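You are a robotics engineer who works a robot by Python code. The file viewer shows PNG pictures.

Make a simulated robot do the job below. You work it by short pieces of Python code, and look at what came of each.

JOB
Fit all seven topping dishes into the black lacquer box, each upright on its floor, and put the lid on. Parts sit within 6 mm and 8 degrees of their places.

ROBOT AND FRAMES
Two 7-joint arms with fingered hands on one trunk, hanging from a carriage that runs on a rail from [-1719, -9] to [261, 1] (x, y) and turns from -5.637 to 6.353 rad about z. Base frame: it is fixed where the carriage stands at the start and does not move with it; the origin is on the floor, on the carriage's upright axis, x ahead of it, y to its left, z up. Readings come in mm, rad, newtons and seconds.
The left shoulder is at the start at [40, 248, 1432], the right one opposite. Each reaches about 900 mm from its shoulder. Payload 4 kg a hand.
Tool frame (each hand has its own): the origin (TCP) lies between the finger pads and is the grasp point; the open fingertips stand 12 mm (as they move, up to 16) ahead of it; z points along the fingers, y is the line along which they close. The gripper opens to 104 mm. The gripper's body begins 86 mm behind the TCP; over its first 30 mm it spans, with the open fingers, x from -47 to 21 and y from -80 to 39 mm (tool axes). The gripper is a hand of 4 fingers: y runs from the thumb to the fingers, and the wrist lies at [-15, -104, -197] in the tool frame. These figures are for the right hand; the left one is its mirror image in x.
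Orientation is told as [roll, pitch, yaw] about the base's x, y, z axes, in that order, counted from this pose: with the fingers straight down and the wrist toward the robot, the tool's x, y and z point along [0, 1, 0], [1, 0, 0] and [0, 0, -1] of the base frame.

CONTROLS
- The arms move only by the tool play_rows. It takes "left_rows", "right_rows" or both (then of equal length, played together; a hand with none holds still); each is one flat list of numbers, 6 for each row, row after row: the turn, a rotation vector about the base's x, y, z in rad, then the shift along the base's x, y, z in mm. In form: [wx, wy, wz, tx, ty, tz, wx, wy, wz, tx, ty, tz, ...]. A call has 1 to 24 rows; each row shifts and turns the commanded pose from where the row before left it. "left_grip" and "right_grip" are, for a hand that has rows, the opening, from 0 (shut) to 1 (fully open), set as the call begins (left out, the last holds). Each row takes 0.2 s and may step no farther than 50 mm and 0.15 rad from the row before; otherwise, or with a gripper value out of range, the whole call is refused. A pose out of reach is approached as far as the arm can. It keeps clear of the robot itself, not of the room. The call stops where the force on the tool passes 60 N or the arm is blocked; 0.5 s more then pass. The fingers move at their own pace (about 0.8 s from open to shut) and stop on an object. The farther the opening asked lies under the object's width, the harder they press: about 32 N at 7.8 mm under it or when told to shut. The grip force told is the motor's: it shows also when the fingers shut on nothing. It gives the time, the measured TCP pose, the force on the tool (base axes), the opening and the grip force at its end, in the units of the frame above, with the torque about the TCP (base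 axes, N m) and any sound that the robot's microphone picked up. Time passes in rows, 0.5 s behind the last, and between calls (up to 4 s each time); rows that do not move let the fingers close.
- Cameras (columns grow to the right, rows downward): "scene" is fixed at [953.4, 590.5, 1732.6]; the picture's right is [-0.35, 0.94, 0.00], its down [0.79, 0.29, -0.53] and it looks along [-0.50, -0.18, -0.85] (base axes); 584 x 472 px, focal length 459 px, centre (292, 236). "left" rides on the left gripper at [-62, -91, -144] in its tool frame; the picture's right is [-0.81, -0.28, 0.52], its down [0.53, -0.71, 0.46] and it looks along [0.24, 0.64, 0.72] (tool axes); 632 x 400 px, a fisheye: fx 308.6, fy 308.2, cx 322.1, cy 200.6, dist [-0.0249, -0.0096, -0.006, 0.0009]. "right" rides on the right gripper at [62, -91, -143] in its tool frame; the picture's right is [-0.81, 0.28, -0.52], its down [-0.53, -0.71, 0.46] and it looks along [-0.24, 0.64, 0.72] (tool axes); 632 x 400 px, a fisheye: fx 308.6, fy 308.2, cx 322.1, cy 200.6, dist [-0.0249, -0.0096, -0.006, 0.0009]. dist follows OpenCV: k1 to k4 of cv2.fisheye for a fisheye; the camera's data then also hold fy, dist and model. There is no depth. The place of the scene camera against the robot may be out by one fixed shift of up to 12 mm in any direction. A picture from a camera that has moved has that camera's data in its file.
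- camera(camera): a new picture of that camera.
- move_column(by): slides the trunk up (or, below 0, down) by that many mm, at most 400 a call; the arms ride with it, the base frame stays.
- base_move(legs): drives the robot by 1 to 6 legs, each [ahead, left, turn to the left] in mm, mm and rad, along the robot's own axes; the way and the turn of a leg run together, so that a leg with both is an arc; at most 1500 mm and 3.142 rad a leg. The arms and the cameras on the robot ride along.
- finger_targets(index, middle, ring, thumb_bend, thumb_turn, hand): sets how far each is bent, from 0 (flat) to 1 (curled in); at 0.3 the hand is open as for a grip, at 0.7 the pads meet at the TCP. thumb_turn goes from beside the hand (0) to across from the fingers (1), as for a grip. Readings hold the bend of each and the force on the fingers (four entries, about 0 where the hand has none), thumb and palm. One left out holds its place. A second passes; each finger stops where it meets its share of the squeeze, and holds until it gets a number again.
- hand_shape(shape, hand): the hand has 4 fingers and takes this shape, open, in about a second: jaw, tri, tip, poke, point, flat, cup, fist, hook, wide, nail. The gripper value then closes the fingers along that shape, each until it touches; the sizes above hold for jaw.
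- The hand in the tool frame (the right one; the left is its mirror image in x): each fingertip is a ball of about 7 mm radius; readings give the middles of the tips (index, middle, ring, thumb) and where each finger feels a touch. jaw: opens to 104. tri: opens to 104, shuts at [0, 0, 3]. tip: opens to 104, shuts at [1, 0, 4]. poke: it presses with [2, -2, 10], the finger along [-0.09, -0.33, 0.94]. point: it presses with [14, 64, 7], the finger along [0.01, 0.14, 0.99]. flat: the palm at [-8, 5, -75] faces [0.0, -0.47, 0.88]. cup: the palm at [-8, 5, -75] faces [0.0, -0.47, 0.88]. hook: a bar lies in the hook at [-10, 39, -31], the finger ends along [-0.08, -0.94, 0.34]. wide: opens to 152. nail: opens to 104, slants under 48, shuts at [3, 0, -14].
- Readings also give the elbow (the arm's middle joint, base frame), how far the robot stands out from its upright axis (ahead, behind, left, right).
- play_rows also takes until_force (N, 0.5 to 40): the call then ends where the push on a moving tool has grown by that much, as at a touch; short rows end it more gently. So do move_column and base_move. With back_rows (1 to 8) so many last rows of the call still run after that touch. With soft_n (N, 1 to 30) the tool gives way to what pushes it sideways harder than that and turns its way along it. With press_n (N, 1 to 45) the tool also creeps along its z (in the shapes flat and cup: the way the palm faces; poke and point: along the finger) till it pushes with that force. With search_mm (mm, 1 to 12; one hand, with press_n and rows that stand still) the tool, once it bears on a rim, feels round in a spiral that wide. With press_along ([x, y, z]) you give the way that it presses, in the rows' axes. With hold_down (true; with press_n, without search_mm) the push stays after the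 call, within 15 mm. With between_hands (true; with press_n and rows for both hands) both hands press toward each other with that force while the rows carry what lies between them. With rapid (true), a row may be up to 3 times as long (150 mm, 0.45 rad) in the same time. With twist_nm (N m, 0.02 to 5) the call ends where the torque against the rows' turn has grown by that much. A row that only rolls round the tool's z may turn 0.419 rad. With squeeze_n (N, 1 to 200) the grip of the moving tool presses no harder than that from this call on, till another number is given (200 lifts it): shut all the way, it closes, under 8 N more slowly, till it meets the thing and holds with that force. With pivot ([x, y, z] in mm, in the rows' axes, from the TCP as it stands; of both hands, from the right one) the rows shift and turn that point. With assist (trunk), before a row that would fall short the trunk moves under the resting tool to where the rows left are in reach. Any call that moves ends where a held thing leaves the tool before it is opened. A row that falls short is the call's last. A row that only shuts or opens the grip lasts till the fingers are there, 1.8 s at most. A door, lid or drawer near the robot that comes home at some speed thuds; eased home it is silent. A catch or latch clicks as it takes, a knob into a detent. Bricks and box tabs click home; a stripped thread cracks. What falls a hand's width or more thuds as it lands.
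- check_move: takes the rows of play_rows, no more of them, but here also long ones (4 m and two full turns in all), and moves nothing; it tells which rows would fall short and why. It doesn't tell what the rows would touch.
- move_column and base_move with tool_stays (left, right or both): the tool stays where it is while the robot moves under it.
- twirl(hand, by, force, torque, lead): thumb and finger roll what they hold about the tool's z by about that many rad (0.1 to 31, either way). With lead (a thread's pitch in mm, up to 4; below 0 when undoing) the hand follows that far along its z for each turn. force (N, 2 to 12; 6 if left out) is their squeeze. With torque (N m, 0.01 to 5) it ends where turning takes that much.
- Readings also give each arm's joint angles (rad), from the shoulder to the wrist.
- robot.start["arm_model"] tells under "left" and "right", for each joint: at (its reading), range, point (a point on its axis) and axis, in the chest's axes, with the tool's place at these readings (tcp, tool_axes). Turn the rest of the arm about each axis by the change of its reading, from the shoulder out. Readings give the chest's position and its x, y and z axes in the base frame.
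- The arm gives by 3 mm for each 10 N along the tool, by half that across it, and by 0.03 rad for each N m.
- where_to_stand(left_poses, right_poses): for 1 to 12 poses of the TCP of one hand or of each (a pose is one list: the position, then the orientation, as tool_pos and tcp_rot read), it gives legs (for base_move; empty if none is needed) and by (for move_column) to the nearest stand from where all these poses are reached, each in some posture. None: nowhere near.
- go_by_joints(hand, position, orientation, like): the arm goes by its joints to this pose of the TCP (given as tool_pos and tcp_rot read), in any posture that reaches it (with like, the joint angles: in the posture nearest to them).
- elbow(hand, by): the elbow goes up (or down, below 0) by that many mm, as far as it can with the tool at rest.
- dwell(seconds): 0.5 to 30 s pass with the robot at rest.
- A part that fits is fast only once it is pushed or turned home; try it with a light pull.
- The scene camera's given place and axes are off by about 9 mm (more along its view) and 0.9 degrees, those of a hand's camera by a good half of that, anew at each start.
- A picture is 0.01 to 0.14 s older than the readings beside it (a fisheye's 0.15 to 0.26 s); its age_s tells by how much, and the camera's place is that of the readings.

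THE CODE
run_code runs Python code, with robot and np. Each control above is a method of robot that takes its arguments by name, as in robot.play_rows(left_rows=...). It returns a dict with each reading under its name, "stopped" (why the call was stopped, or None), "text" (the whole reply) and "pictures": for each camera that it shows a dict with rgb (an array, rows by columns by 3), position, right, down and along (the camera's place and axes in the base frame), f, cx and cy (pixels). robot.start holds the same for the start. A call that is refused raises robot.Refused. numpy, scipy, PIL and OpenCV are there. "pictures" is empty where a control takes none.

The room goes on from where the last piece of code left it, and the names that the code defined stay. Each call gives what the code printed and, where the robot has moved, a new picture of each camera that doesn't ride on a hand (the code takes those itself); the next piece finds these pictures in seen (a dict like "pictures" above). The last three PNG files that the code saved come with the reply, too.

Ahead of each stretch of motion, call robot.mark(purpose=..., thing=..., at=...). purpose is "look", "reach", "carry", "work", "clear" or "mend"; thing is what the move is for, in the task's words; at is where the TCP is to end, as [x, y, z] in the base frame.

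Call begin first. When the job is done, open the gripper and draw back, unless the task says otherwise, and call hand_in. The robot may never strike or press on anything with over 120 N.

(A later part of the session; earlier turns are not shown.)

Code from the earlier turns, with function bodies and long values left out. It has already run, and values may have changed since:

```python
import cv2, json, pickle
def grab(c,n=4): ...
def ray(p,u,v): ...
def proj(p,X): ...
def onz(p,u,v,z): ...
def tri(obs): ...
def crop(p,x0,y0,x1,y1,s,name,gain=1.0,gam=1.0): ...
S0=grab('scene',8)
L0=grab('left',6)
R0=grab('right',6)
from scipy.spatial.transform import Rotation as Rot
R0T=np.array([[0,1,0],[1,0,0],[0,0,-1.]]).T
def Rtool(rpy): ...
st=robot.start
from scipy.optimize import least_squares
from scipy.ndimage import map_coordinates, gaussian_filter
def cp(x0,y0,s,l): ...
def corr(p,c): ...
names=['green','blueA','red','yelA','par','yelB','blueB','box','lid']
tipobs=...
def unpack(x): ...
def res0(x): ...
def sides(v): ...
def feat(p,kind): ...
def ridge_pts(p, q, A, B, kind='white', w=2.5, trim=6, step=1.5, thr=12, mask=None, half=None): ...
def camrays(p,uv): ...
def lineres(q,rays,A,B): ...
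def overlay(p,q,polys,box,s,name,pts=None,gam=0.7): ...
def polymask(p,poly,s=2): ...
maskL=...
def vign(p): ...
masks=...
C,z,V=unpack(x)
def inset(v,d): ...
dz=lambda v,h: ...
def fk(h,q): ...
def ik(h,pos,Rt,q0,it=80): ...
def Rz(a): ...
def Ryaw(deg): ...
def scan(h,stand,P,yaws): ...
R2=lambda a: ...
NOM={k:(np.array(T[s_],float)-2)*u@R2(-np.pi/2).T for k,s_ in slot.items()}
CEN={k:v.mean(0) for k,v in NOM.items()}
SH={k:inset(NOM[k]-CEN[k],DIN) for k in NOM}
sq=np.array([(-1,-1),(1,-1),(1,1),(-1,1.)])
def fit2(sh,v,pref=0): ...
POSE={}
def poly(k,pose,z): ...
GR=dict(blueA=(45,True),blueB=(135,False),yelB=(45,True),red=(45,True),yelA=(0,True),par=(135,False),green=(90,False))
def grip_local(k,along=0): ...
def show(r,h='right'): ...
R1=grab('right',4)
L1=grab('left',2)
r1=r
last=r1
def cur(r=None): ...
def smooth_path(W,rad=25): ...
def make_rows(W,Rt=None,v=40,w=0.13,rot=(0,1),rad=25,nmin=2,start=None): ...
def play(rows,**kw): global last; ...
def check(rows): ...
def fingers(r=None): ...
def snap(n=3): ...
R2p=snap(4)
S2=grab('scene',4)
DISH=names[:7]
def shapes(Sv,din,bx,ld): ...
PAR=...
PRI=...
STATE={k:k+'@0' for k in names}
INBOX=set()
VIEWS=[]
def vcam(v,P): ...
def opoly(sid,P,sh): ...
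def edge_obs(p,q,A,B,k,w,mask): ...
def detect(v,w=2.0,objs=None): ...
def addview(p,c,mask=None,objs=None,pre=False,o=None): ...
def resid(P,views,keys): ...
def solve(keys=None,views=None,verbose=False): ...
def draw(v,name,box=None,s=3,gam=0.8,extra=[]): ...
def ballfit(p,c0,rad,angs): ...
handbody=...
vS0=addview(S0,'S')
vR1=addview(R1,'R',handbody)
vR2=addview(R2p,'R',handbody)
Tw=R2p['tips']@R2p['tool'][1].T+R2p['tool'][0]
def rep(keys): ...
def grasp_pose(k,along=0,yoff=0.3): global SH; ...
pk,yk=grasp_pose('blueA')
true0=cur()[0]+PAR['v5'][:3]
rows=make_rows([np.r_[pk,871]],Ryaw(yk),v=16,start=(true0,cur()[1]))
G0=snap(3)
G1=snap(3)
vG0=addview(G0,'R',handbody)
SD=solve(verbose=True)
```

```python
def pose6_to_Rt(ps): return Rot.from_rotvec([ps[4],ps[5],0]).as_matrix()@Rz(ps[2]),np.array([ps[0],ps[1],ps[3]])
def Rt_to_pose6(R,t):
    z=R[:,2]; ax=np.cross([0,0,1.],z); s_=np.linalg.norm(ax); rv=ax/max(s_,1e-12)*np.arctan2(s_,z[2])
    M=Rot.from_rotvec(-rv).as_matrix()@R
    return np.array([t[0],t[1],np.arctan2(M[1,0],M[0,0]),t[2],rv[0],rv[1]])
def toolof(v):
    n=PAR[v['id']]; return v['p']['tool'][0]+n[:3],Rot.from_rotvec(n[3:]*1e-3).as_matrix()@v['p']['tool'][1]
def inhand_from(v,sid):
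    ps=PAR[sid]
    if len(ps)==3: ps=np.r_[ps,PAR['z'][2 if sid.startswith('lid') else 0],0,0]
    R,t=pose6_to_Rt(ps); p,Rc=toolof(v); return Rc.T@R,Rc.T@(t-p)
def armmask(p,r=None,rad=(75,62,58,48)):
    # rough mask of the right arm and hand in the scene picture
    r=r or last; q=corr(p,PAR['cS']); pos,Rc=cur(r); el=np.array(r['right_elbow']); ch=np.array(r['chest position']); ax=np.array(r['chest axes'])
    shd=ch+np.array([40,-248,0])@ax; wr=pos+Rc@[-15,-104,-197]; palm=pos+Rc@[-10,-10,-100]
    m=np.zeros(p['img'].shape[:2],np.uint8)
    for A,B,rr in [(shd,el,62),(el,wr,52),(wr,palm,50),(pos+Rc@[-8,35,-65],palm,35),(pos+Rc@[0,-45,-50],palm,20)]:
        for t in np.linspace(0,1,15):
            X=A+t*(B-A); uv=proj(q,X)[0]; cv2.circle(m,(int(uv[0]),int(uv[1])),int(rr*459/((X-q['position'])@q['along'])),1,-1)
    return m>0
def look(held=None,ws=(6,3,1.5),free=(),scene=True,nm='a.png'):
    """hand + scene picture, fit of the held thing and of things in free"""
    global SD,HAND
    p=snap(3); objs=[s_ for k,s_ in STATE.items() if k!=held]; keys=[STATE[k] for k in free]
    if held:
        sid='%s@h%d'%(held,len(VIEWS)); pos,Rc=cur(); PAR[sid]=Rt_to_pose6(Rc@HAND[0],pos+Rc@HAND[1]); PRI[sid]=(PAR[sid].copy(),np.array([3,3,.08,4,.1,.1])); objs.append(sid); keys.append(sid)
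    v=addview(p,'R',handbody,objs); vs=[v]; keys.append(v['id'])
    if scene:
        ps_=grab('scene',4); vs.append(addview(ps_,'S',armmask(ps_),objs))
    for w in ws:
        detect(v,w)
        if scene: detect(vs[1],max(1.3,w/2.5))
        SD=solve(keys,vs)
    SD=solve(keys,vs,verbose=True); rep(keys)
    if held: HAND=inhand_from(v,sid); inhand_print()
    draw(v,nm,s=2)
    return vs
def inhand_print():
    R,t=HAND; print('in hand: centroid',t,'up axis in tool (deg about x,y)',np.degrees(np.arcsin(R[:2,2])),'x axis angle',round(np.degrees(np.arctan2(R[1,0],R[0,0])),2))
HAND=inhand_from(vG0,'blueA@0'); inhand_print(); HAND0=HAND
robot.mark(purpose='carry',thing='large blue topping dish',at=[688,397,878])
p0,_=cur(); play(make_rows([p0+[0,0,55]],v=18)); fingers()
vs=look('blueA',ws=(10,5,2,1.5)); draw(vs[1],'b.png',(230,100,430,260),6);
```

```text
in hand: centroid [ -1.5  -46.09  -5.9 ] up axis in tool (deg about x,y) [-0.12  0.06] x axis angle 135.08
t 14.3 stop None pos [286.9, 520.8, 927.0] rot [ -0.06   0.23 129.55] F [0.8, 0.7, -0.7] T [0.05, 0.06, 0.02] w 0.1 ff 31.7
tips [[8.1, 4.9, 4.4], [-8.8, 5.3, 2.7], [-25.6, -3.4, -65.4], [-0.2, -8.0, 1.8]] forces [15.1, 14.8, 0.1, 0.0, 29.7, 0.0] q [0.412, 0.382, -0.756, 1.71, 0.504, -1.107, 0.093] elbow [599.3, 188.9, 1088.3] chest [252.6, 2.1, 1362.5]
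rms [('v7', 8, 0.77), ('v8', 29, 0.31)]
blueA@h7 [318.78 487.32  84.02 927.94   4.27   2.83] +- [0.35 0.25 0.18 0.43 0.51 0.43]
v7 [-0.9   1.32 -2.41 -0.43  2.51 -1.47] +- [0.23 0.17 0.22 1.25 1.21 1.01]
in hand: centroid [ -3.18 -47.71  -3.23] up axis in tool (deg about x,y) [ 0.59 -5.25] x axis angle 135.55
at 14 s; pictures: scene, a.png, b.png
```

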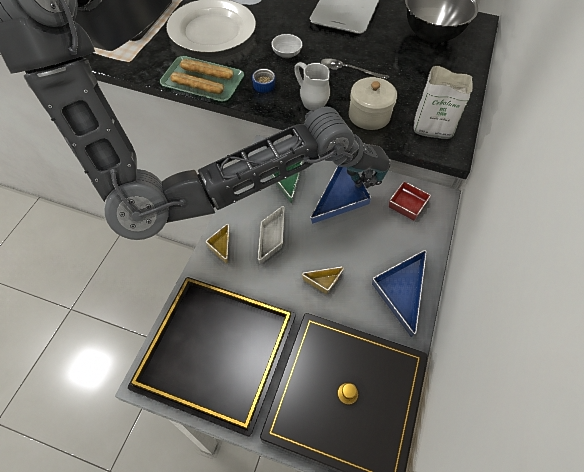

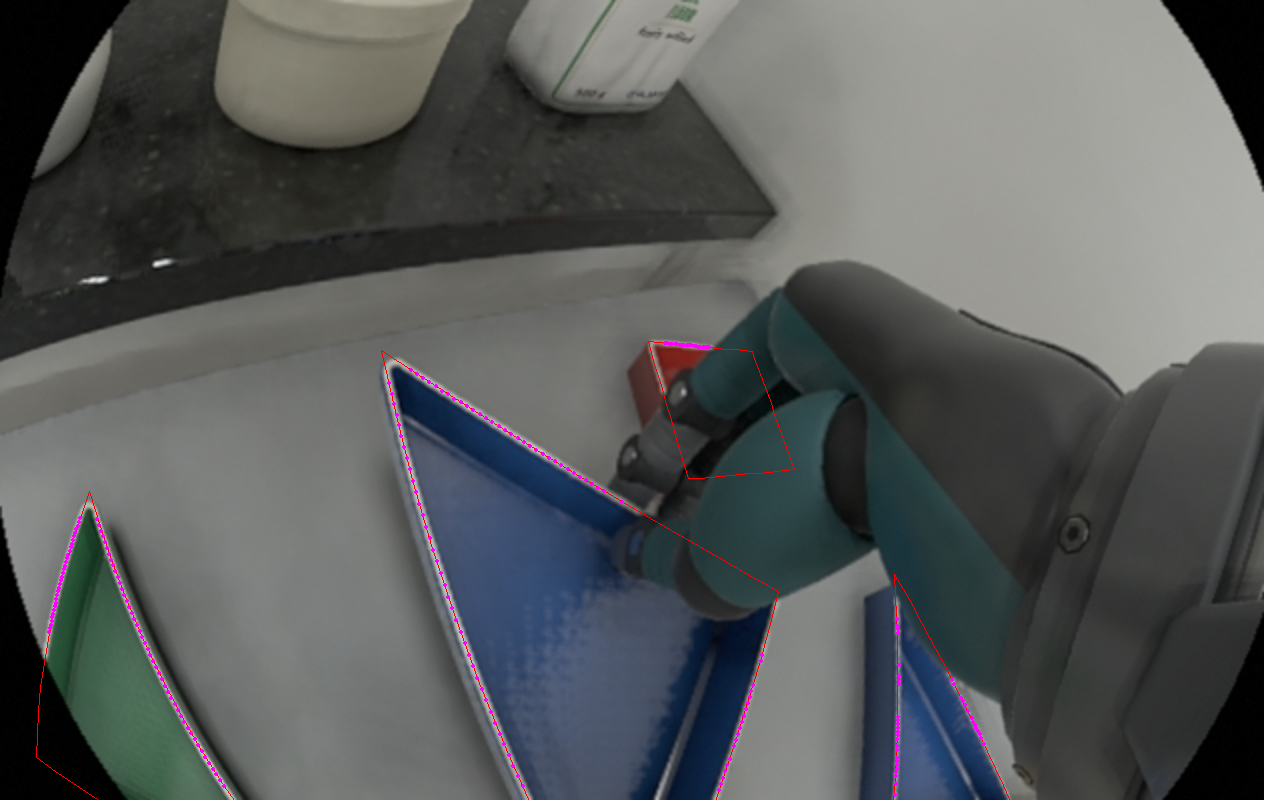

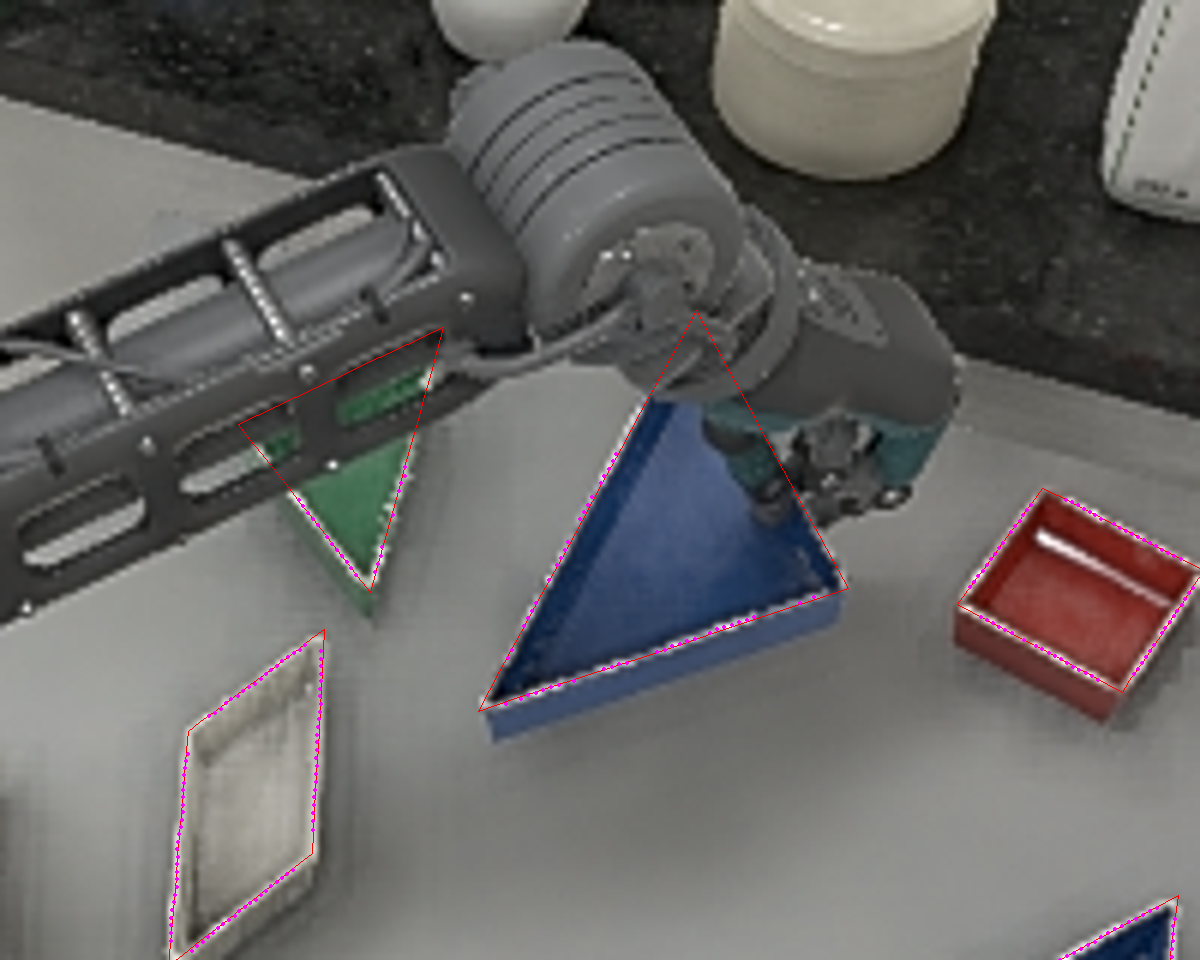

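```python
for v in VIEWS:
    if v['c']!='S': PRI[v['id']]=(0,np.array([1.,1.,1.,1.5,1.5,1.5]))
SD=solve(verbose=True); rep(['cS','cR','z','shape','box@0','blueA@h7','v5','v6','v7'])
HAND=inhand_from(vs[0],'blueA@h7'); inhand_print()
p=snap(3); print('change',np.abs(p['img']-vs[0]['p']['img'])[170:400,180:400].mean(), p['position']-vs[0]['p']['position'])
r=robot.camera(camera='right'); print(r['text'], [k for k in r])
```

```text
rms [('v0', 31, 0.21), ('v1', 23, 0.41), ('v2', 20, 0.24), ('v3', 13, 0.31), ('v4', 5, 0.4), ('v5', 8, 0.38), ('v6', 6, 0.18), ('v7', 8, 0.33), ('v8', 29, 0.26)]
cS [-3.   -2.41 14.6  -1.42 17.67 -3.78] +- [2.23 2.04 2.25 1.97 1.95 1.98]
cR [-0.24 -5.66 -4.09 -2.2   6.17  1.6 ] +- [0.46 0.46 0.89 1.66 1.57 1.85]
z [877.34 878.56 883.15 882.5 ] +- [ 1.01  1.05  1.09 20.  ]
shape [209.28   2.06 218.68 213.71] +- [1.   0.15 0.57 0.6 ]
box@0 [724.73 363.06   0.54] +- [1.21 1.18 0.15]
blueA@h7 [318.42 486.84  84.13 928.6    4.4    2.96] +- [0.64 0.74 0.22 1.03 0.52 0.45]
v5 [-0.25  0.91  1.82  0.71 -0.52  0.08] +- [0.52 0.5  0.49 1.22 1.29 1.11]
v6 [ 0.13 -0.26  1.71 -0.07 -0.    0.09] +- [0.52 0.5  0.52 1.23 1.43 1.14]
v7 [-1.23  0.89 -1.86 -0.05  0.53 -0.87] +- [0.54 0.52 0.52 1.35 1.35 1.14]
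in hand: centroid [ -3.11 -47.73  -3.29] up axis in tool (deg about x,y) [ 0.48 -5.48] x axis angle 135.5
change 1.832422046552481 [0. 0. 0.]
taken ['stopped', 'text', 'taken', 'pictures']
at 14 s; pictures: none, as the robot has not moved
```

```python
def boxpose(off,k):
    b=PAR[STATE['box']]; return np.r_[b[:2]+R2(b[2])@(CEN[k]*PAR['shape'][0]/209+np.array(off)),b[2]]
def tool_for(ps,z,H=None):
    H=H or HAND; Rd=Rz(ps[2]); Rt=Rd@H[0].T
    return np.r_[ps[:2],z]-Rt@H[1],Rt
pt,Rt=tool_for(boxpose((2.5,0),'blueA'),917); print(pt,np.degrees(Rot.from_matrix(Rt@R0T.T).as_euler('xyz')))
p0,_=cur()
rows=make_rows([(p0+pt)/2+[0,0,28],pt],Rt,rad=200); t=check(rows)
if 'every row' in t:
    robot.mark(purpose='carry',thing='large blue topping dish',at=[float(pt[0]),float(pt[1]),878])
    play(rows); fingers()
    vs=look('blueA',ws=(8,4,2,1.5)); draw(vs[1],'b.png',(110,240,330,450),6);
```

```text
[688.05 398.53 909.19] [ 0.48  5.48 45.93]
check: 13 every row is in reach
right fingertips at the last pose, as now bent (base frame): [[685.0, 408.0, 903.0], [698.0, 396.0, 904.0], [708.0, 382.0, 973.0], [683.0, 393.0, 906.0]]
t 17.7 stop None pos [689.7, 397.0, 908.2] rot [ 0.34  5.27 45.95] F [0.4, 0.0, -1.3] T [0.06, -0.03, -0.03] w 0.1 ff 31.6
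tips [[8.1, 4.9, 4.4], [-8.8, 5.3, 2.7], [-25.6, -3.4, -65.4], [-0.2, -8.0, 1.8]] forces [15.1, 14.9, 0.0, 0.0, 30.0, 0.0] q [-0.398, 0.707, 0.089, 2.061, 0.204, -1.325, 1.082] elbow [713.2, -21.7, 1124.0] chest [251.9, 1.1, 1362.7]
rms [('v9', 17, 0.41), ('v10', 26, 0.17)]
blueA@h9 [657.57 365.59   0.57 915.46   1.07  -0.83] +- [0.21 0.24 0.15 0.4  0.45 0.53]
v9 [-1.02  2.4   0.24  1.63  0.21 -0.46] +- [0.09 0.09 0.12 0.69 0.71 0.45]
in hand: centroid [ -1.14 -46.37  -2.83] up axis in tool (deg about x,y) [ 0.27 -6.55] x axis angle 135.52
at 18 s; pictures: scene, a.png, b.png
```

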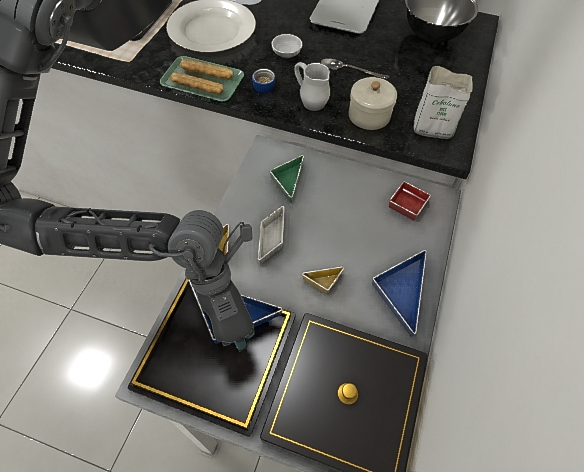

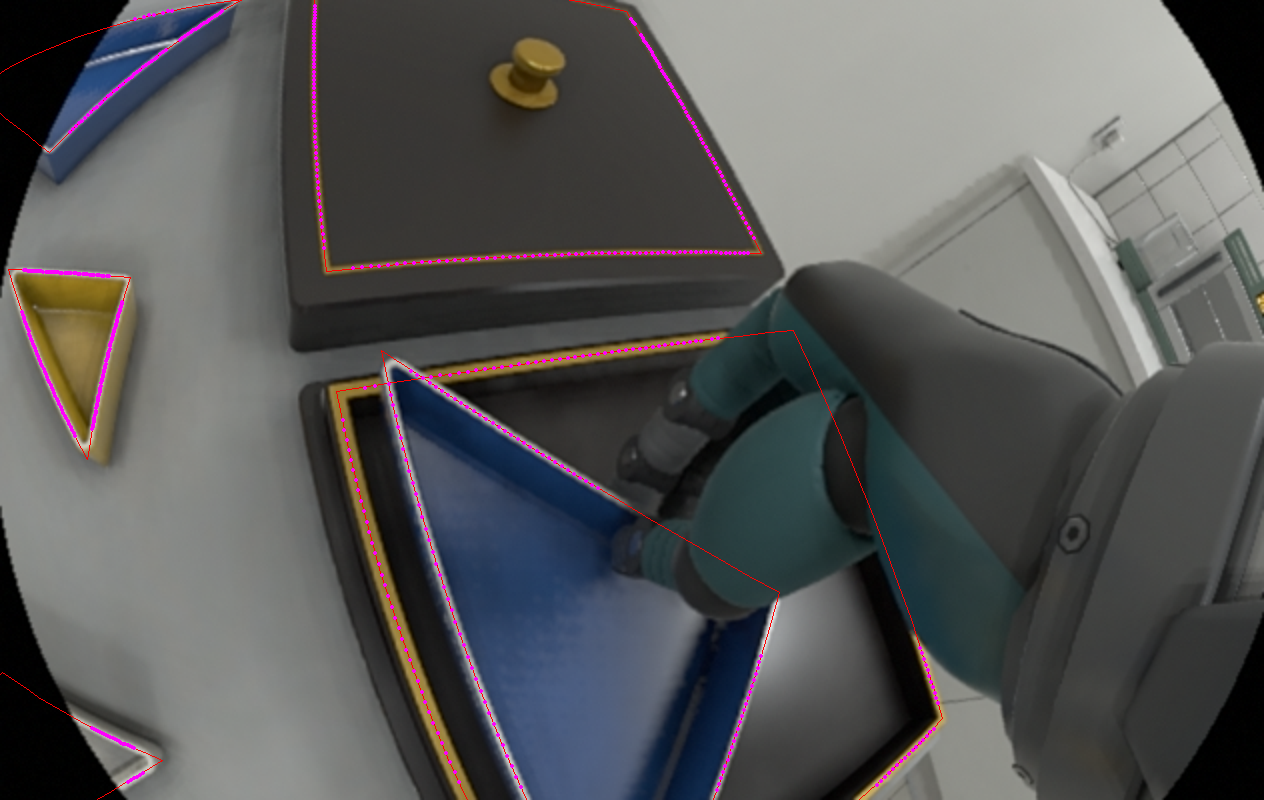

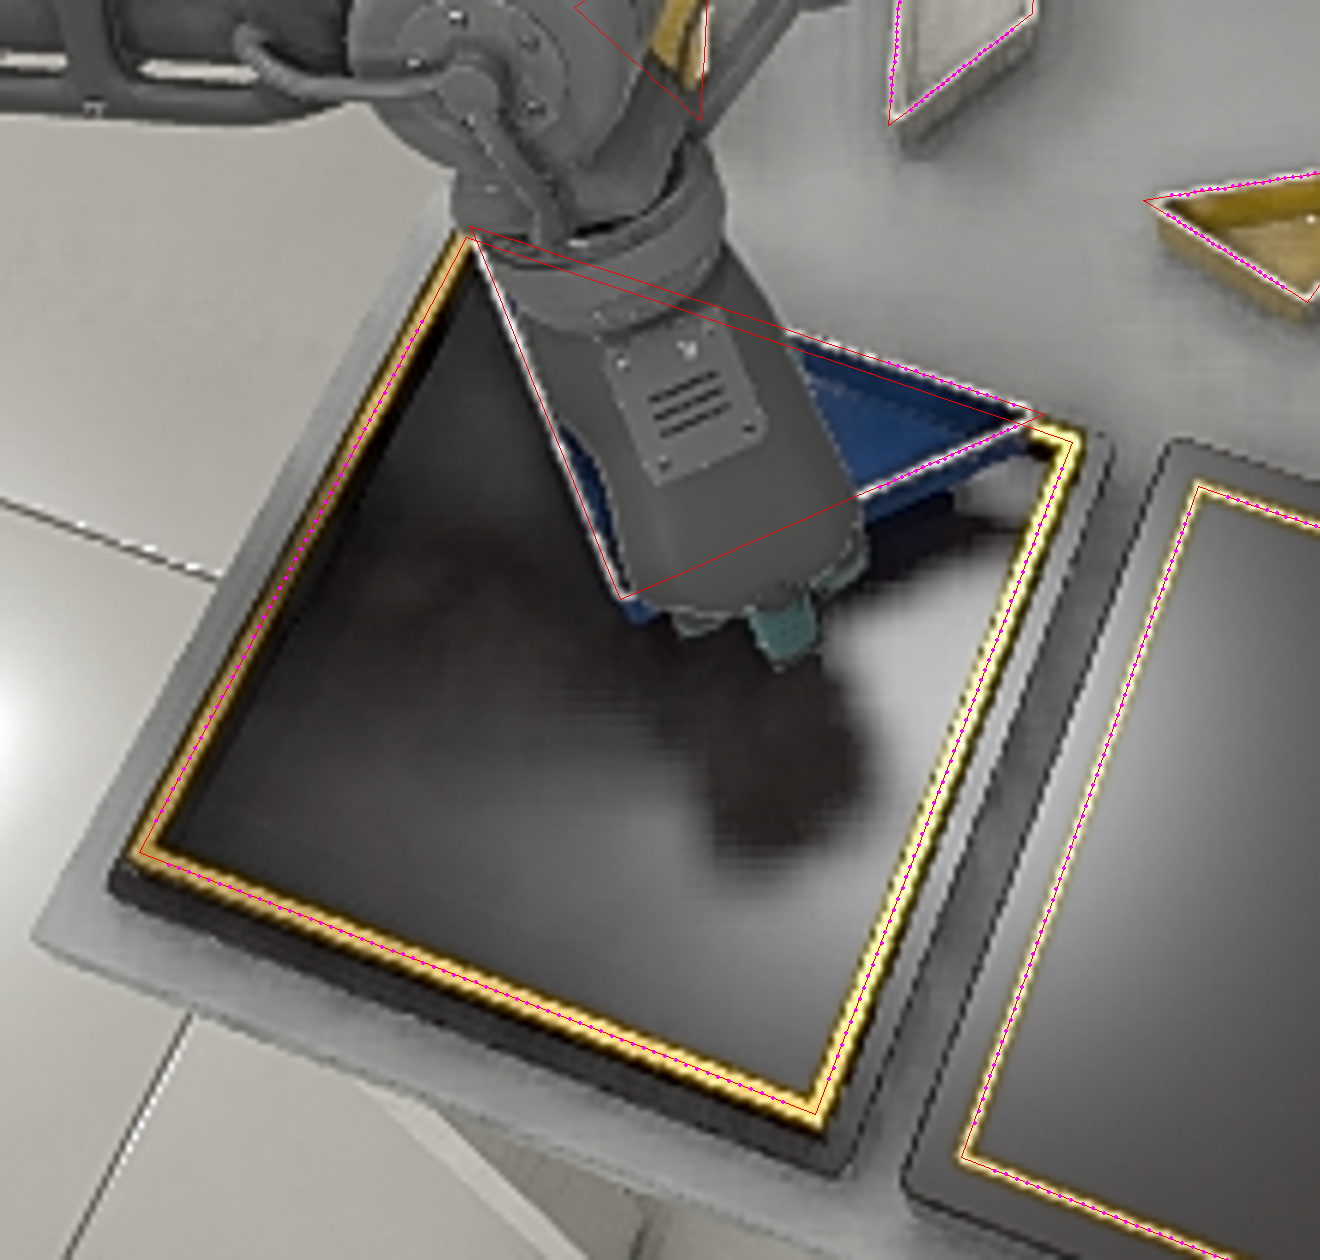

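```python
SD=solve(verbose=True); rep(['cS','cR','z','shape','box@0','lid@0','blueA@h7','blueA@h9','v5','v6','v7','v9'])
HAND=inhand_from(VIEWS[7],'blueA@h7'); inhand_print()
HAND=inhand_from(vs[0],'blueA@h9'); inhand_print()
for v in (vs[0],vG0,vs[1]):
    print(v['id'],[(o['sid'],o['i'],round(float(np.median(o['pts'][:,2])),1)) for o in v['obs']])
SH=shapes(*PAR['shape']); Bx=opoly('box@0',PAR,SH); q=vcam(vs[0],PAR); D=opoly('blueA@h9',PAR,SH)
ex=[(inset(Bx,3),'lime'),(inset(Bx,-3),'lime'),(dz(inset(Bx,3),-18),'cyan'),(dz(inset(Bx,-11),-20),'yellow'),(dz(inset(Bx,-11),-26),'yellow'),(inset(D,1.5),'lime'),(inset(D,-1.5),'lime')]
overlay(vs[0]['p'],q,ex,(130,130,330,280),8,'a.png',gam=0.5)
overlay(vs[0]['p'],q,ex,(350,280,510,400),10,'b.png',gam=0.5)
Y=opoly('yelB@0',PAR,SH)
overlay(vs[0]['p'],q,[(inset(Y,1.5),'lime'),(inset(Y,-1.5),'lime'),(dz(inset(Y,-1.5),-24),'cyan')],(0,120,100,240),10,'c.png',gam=0.8);
```

```text
rms [('v0', 31, 0.22), ('v1', 23, 0.42), ('v2', 20, 0.26), ('v3', 13, 0.3), ('v4', 5, 0.37), ('v5', 8, 0.38), ('v6', 6, 0.18), ('v7', 8, 0.33), ('v8', 29, 0.26), ('v9', 17, 0.23), ('v10', 26, 0.17)]
cS [-5.98 -2.04 13.88 -0.86 19.41 -0.62] +- [1.51 1.57 1.58 1.51 1.49 1.34]
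cR [-0.63 -5.92 -4.68 -3.51  7.75  4.54] +- [0.4  0.39 0.79 1.23 1.22 1.37]
z [877.27 878.55 883.17 882.5 ] +- [ 0.94  0.96  0.96 20.  ]
shape [209.8    2.12 218.91 213.77] +- [0.79 0.12 0.46 0.46]
box@0 [725.05 360.78   0.33] +- [0.76 0.58 0.1 ]
lid@0 [723.57 621.16   0.33] +- [0.92 0.8  0.11]
blueA@h7 [318.77 486.16  83.91 928.58   4.41   2.93] +- [0.57 0.64 0.2  0.97 0.52 0.45]
blueA@h9 [657.82 363.62   0.36 915.42   1.05  -0.86] +- [0.67 0.57 0.18 0.97 0.47 0.53]
v5 [ 0.17  0.81  1.64  0.7  -0.76  0.11] +- [0.48 0.45 0.38 1.2  1.26 1.08]
v6 [ 0.54 -0.36  1.47 -0.1  -0.14  0.06] +- [0.47 0.45 0.4  1.21 1.43 1.13]
v7 [-0.78  0.79 -2.02 -0.13  0.41 -0.93] +- [0.5  0.47 0.43 1.34 1.33 1.12]
v9 [-0.19  0.41  0.01  0.97  0.11 -0.49] +- [0.44 0.45 0.36 1.11 1.14 0.97]
in hand: centroid [ -2.67 -48.12  -3.41] up axis in tool (deg about x,y) [ 0.51 -5.49] x axis angle 135.72
in hand: centroid [ -0.71 -46.78  -2.96] up axis in tool (deg about x,y) [ 0.27 -6.59] x axis angle 135.73
v9 [('par@0', 0, 2.5), ('par@0', 3, 2.3), ('yelB@0', 0, 2.4), ('yelB@0', 1, 2.4), ('yelB@0', 2, 2.3), ('blueB@0', 0, 3.9), ('blueB@0', 2, 3.9), ('box@0', 0, 5.5), ('box@0', 1, 6.2), ('box@0', 2, 5.2), ('box@0', 3, 5.2), ('lid@0', 0, 3.2), ('lid@0', 1, 4.9), ('lid@0', 3, 2.9), ('blueA@h9', 0, 2.2), ('blueA@h9', 1, 2.3), ('blueA@h9', 2, 2.3)]
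v6 [('green@0', 0, 2.1), ('green@0', 1, 2.1), ('blueA@0', 0, 2.0), ('blueA@0', 1, 2.2), ('blueA@0', 2, 2.2), ('red@0', 0, 3.0)]
v10 [('green@0', 0, 3.3), ('green@0', 1, 4.1), ('green@0', 2, 3.7), ('red@0', 0, 4.0), ('red@0', 1, 3.4), ('red@0', 2, 4.0), ('red@0', 3, 3.3), ('par@0', 0, 3.3), ('par@0', 1, 3.2), ('par@0', 2, 3.6), ('par@0', 3, 3.0), ('yelB@0', 0, 3.0), ('yelB@0', 1, 3.3), ('yelB@0', 2, 3.4), ('blueB@0', 0, 2.6), ('blueB@0', 1, 3.2), ('blueB@0', 2, 3.2), ('box@0', 0, 5.6), ('box@0', 1, 5.8), ('box@0', 2, 5.9), ('lid@0', 0, 3.8), ('lid@0', 1, 3.4), ('lid@0', 2, 3.4), ('lid@0', 3, 4.0), ('blueA@h9', 0, 2.9), ('blueA@h9', 2, 3.1)]
at 18 s; pictures: a.png, b.png, c.png
```

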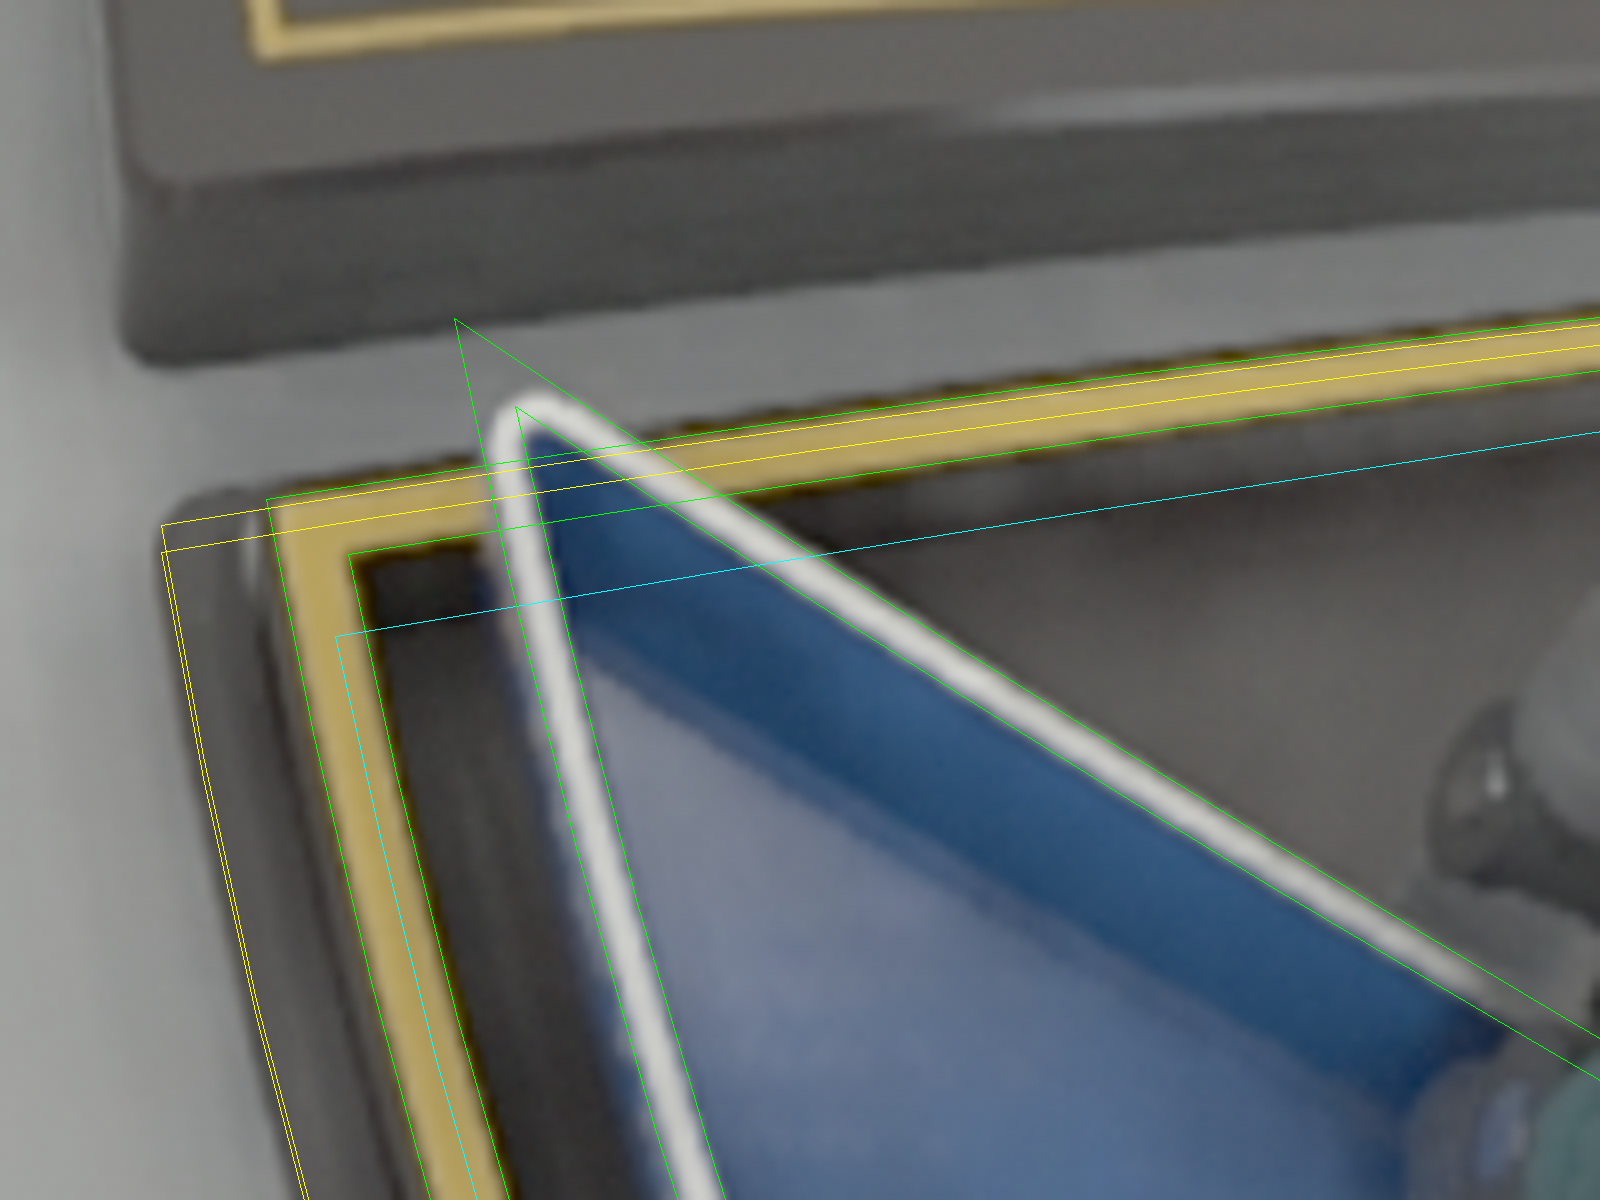

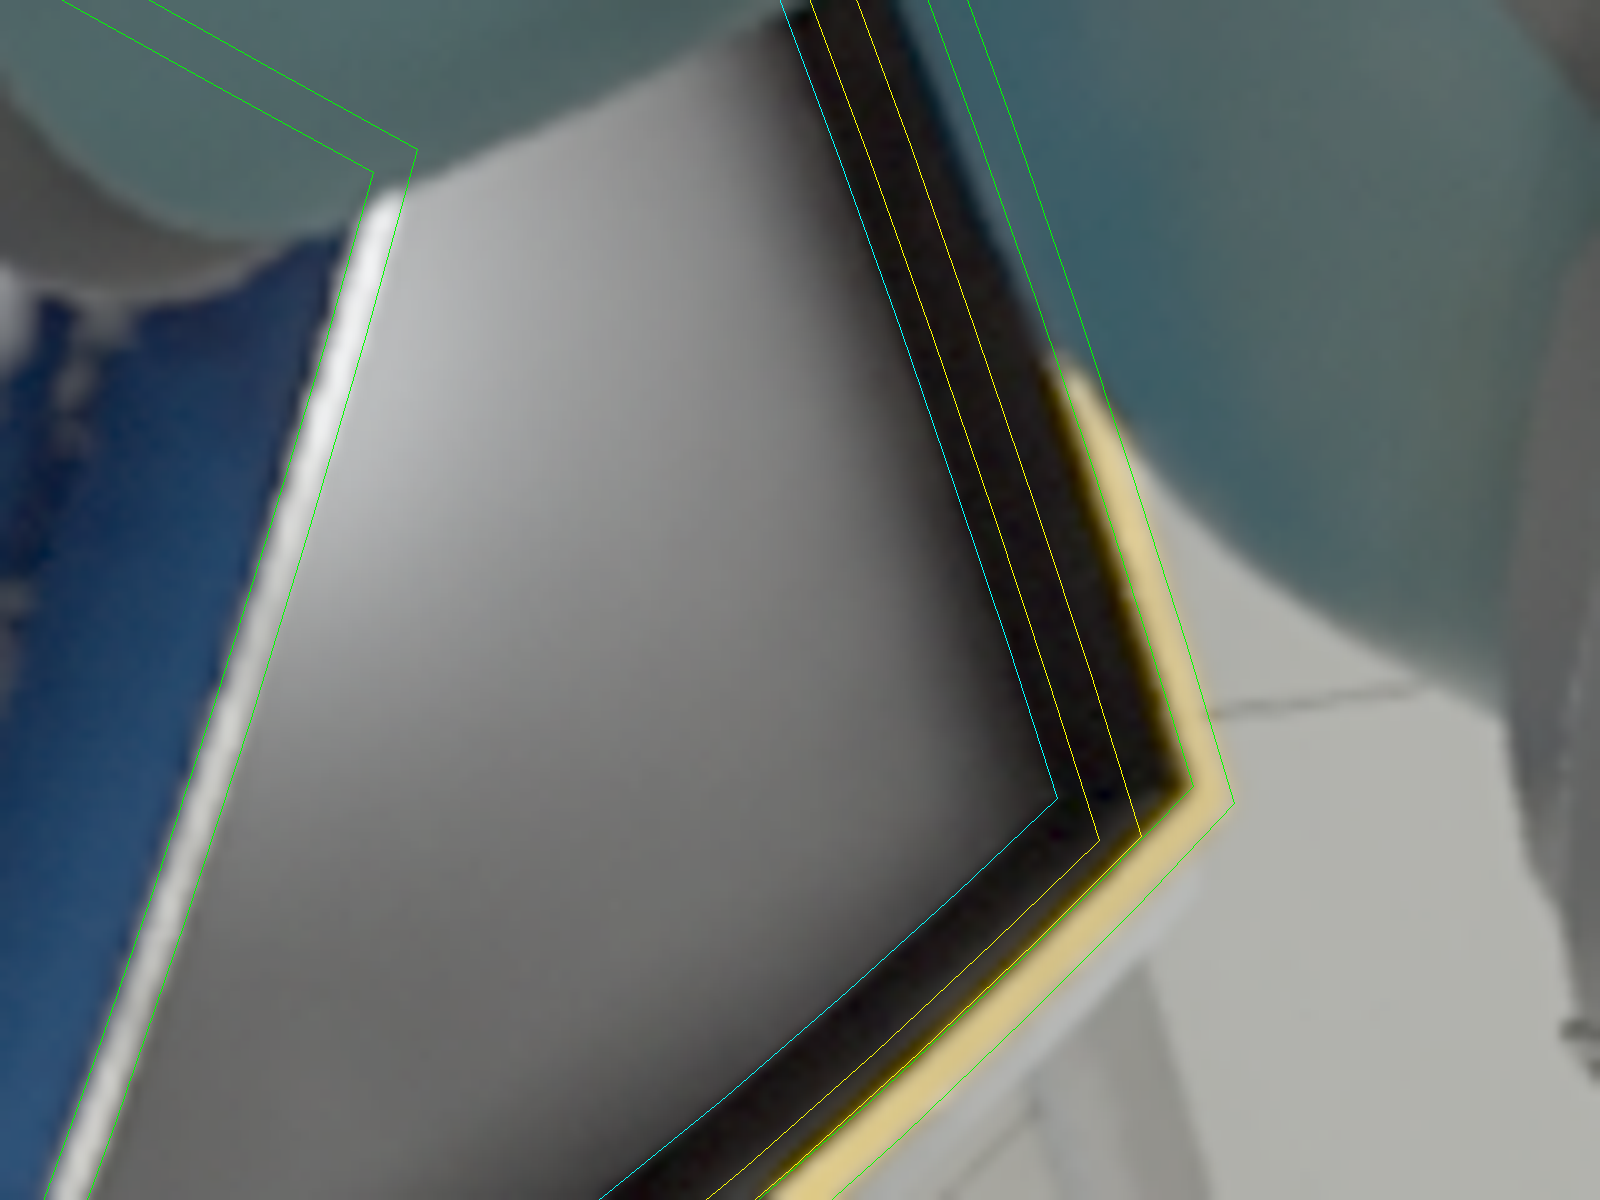

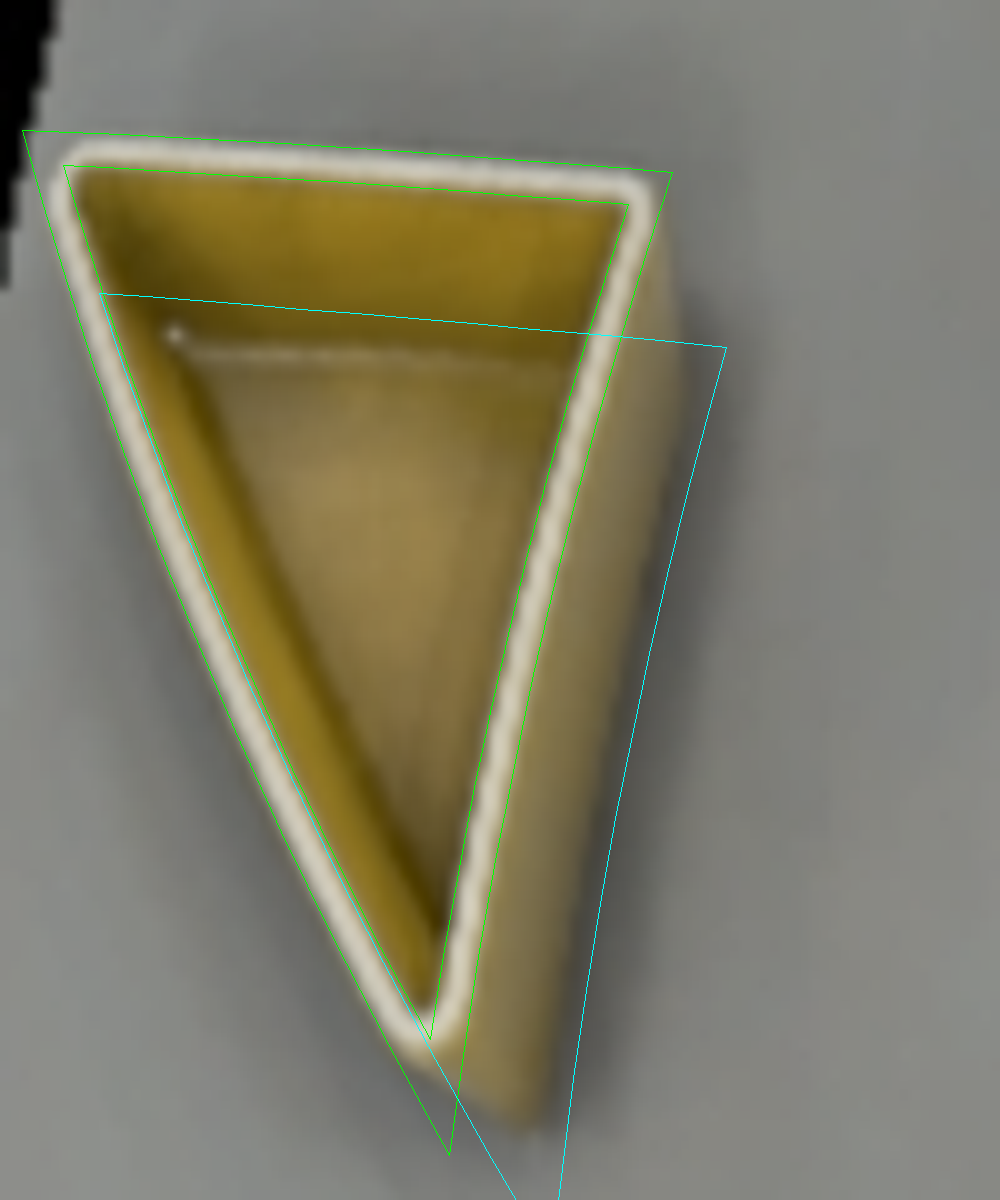

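```python
def lower_rows(v,k,way,vmax=6):
    W=[]
    for ps,z in way:
        pt,Rt=tool_for(ps,z); W.append(pt)
    return make_rows(W,Rt,v=vmax,rot=(0,.45),rad=5,start=toolof(v)),W[-1]
rows,pe=lower_rows(vs[0],'blueA',[(boxpose((1.5,0.6),'blueA'),899),(boxpose((-1.5,1.3),'blueA'),889),(boxpose((-1.5,1.3),'blueA'),881)])
robot.mark(purpose='carry',thing='large blue topping dish',at=[float(a) for a in pe+[0,0,4]])
play(rows,until_force=2.5); fingers()
vs=look('blueA',ws=(6,3,1.5)); print('target',boxpose((-1.5,1.3),'blueA'))
```

```text
t 19.9 stop stopped in row 8 (right hand): the force on the tool changed by as much as was asked; the commanded pose now lies on the row's line, as far along as the tool got pos [685.6, 396.9, 878.5] rot [ 0.52  6.3  46.01] F [2.9, -0.7, -1.5] T [0.05, -0.05, -0.03] w 0.1 ff 32.3
tips [[9.3, 3.7, 4.6], [-8.2, 3.4, 3.3], [-25.6, -3.4, -65.4], [-0.6, -8.6, 1.9]] forces [15.7, 15.7, 0.1, 0.0, 29.3, 0.0] q [-0.38, 0.688, 0.038, 1.998, 0.182, -1.276, 1.094] elbow [704.2, -17.9, 1116.1] chest [252.9, 1.6, 1361.6]
rms [('v11', 13, 0.33), ('v12', 27, 0.37)]
blueA@h11 [652.48 363.04   0.37 887.49  -0.14   0.07] +- [0.21 0.26 0.15 0.41 0.47 0.55]
v11 [ 0.22 -0.18  0.59  1.86  0.87 -0.07] +- [0.08 0.1  0.12 0.79 0.7  0.51]
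in hand: centroid [  0.64 -48.02  -3.18] up axis in tool (deg about x,y) [ 0.67 -6.11] x axis angle 135.78
target [653.61 361.67   0.01]
at 20 s; pictures: scene, a.png
```

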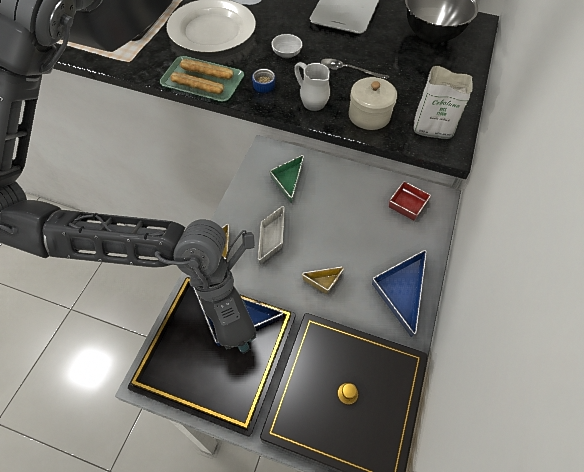

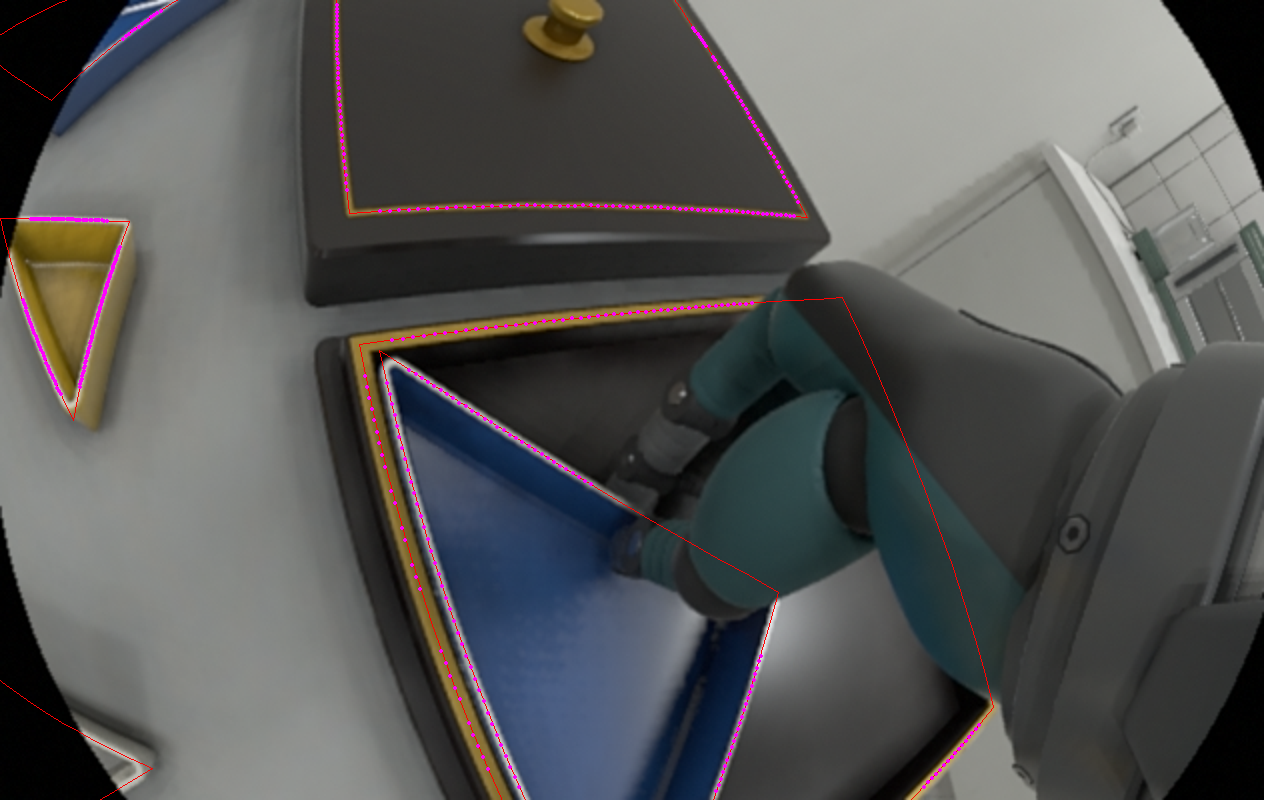

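```python
print(pe)
rows=[[0,0,0,0.7,-0.8,-1.5],[0,0,0,0,0,-1.5],[0,0,0,0,0,-1.5],[0,0,0,0,0,-1.5],[0,0,0,0,0,-1.5]]
play(rows,until_force=3); fingers()
def newstate(k,pose=None,inbox=False,sd=(3,3,.03)):
    sid='%s@%d'%(k,len(VIEWS)); PAR[sid]=np.array(PAR[STATE[k]][:3] if pose is None else pose[:3],float); PRI[sid]=(PAR[sid].copy(),np.array(sd)); STATE[k]=sid
    if inbox: INBOX.add(sid)
    return sid
newstate('box')
vs=look('blueA',ws=(4,2,1.5),free=['box']); print('target',boxpose((-1.5,1.3),'blueA'))
```

```text
[685.19 395.29 872.7 ]
t 21.1 stop stopped in row 3 (right hand): the force on the tool changed by as much as was asked; the commanded pose now lies on the row's line, as far along as the tool got pos [685.7, 396.7, 878.3] rot [ 0.63  6.65 46.01] F [1.8, 0.3, -0.4] T [0.03, -0.07, -0.04] w 0.1 ff 32.0
tips [[9.3, 3.7, 4.6], [-8.2, 3.4, 3.3], [-25.6, -3.4, -65.4], [-0.6, -8.6, 1.9]] forces [15.9, 15.7, 0.0, 0.0, 29.3, 0.1] q [-0.382, 0.686, 0.042, 1.997, 0.19, -1.274, 1.091] elbow [707.3, -19.6, 1119.0] chest [252.8, 1.7, 1361.7]
rms [('v13', 14, 0.23), ('v14', 27, 0.34)]
box@13 [724.82 360.75   0.37] +- [0.16 0.14 0.08]
blueA@h13 [652.36 362.84   0.32 887.06  -0.11   0.47] +- [0.23 0.26 0.15 0.42 0.47 0.53]
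v13 [ 0.75 -0.13 -0.59  0.06  0.14 -0.27] +- [0.13 0.11 0.14 0.82 0.74 0.68]
in hand: centroid [  1.13 -48.71  -3.72] up axis in tool (deg about x,y) [ 0.37 -6.24] x axis angle 135.79
target [653.38 361.59   0.01]
at 21 s; pictures: scene, a.png
```

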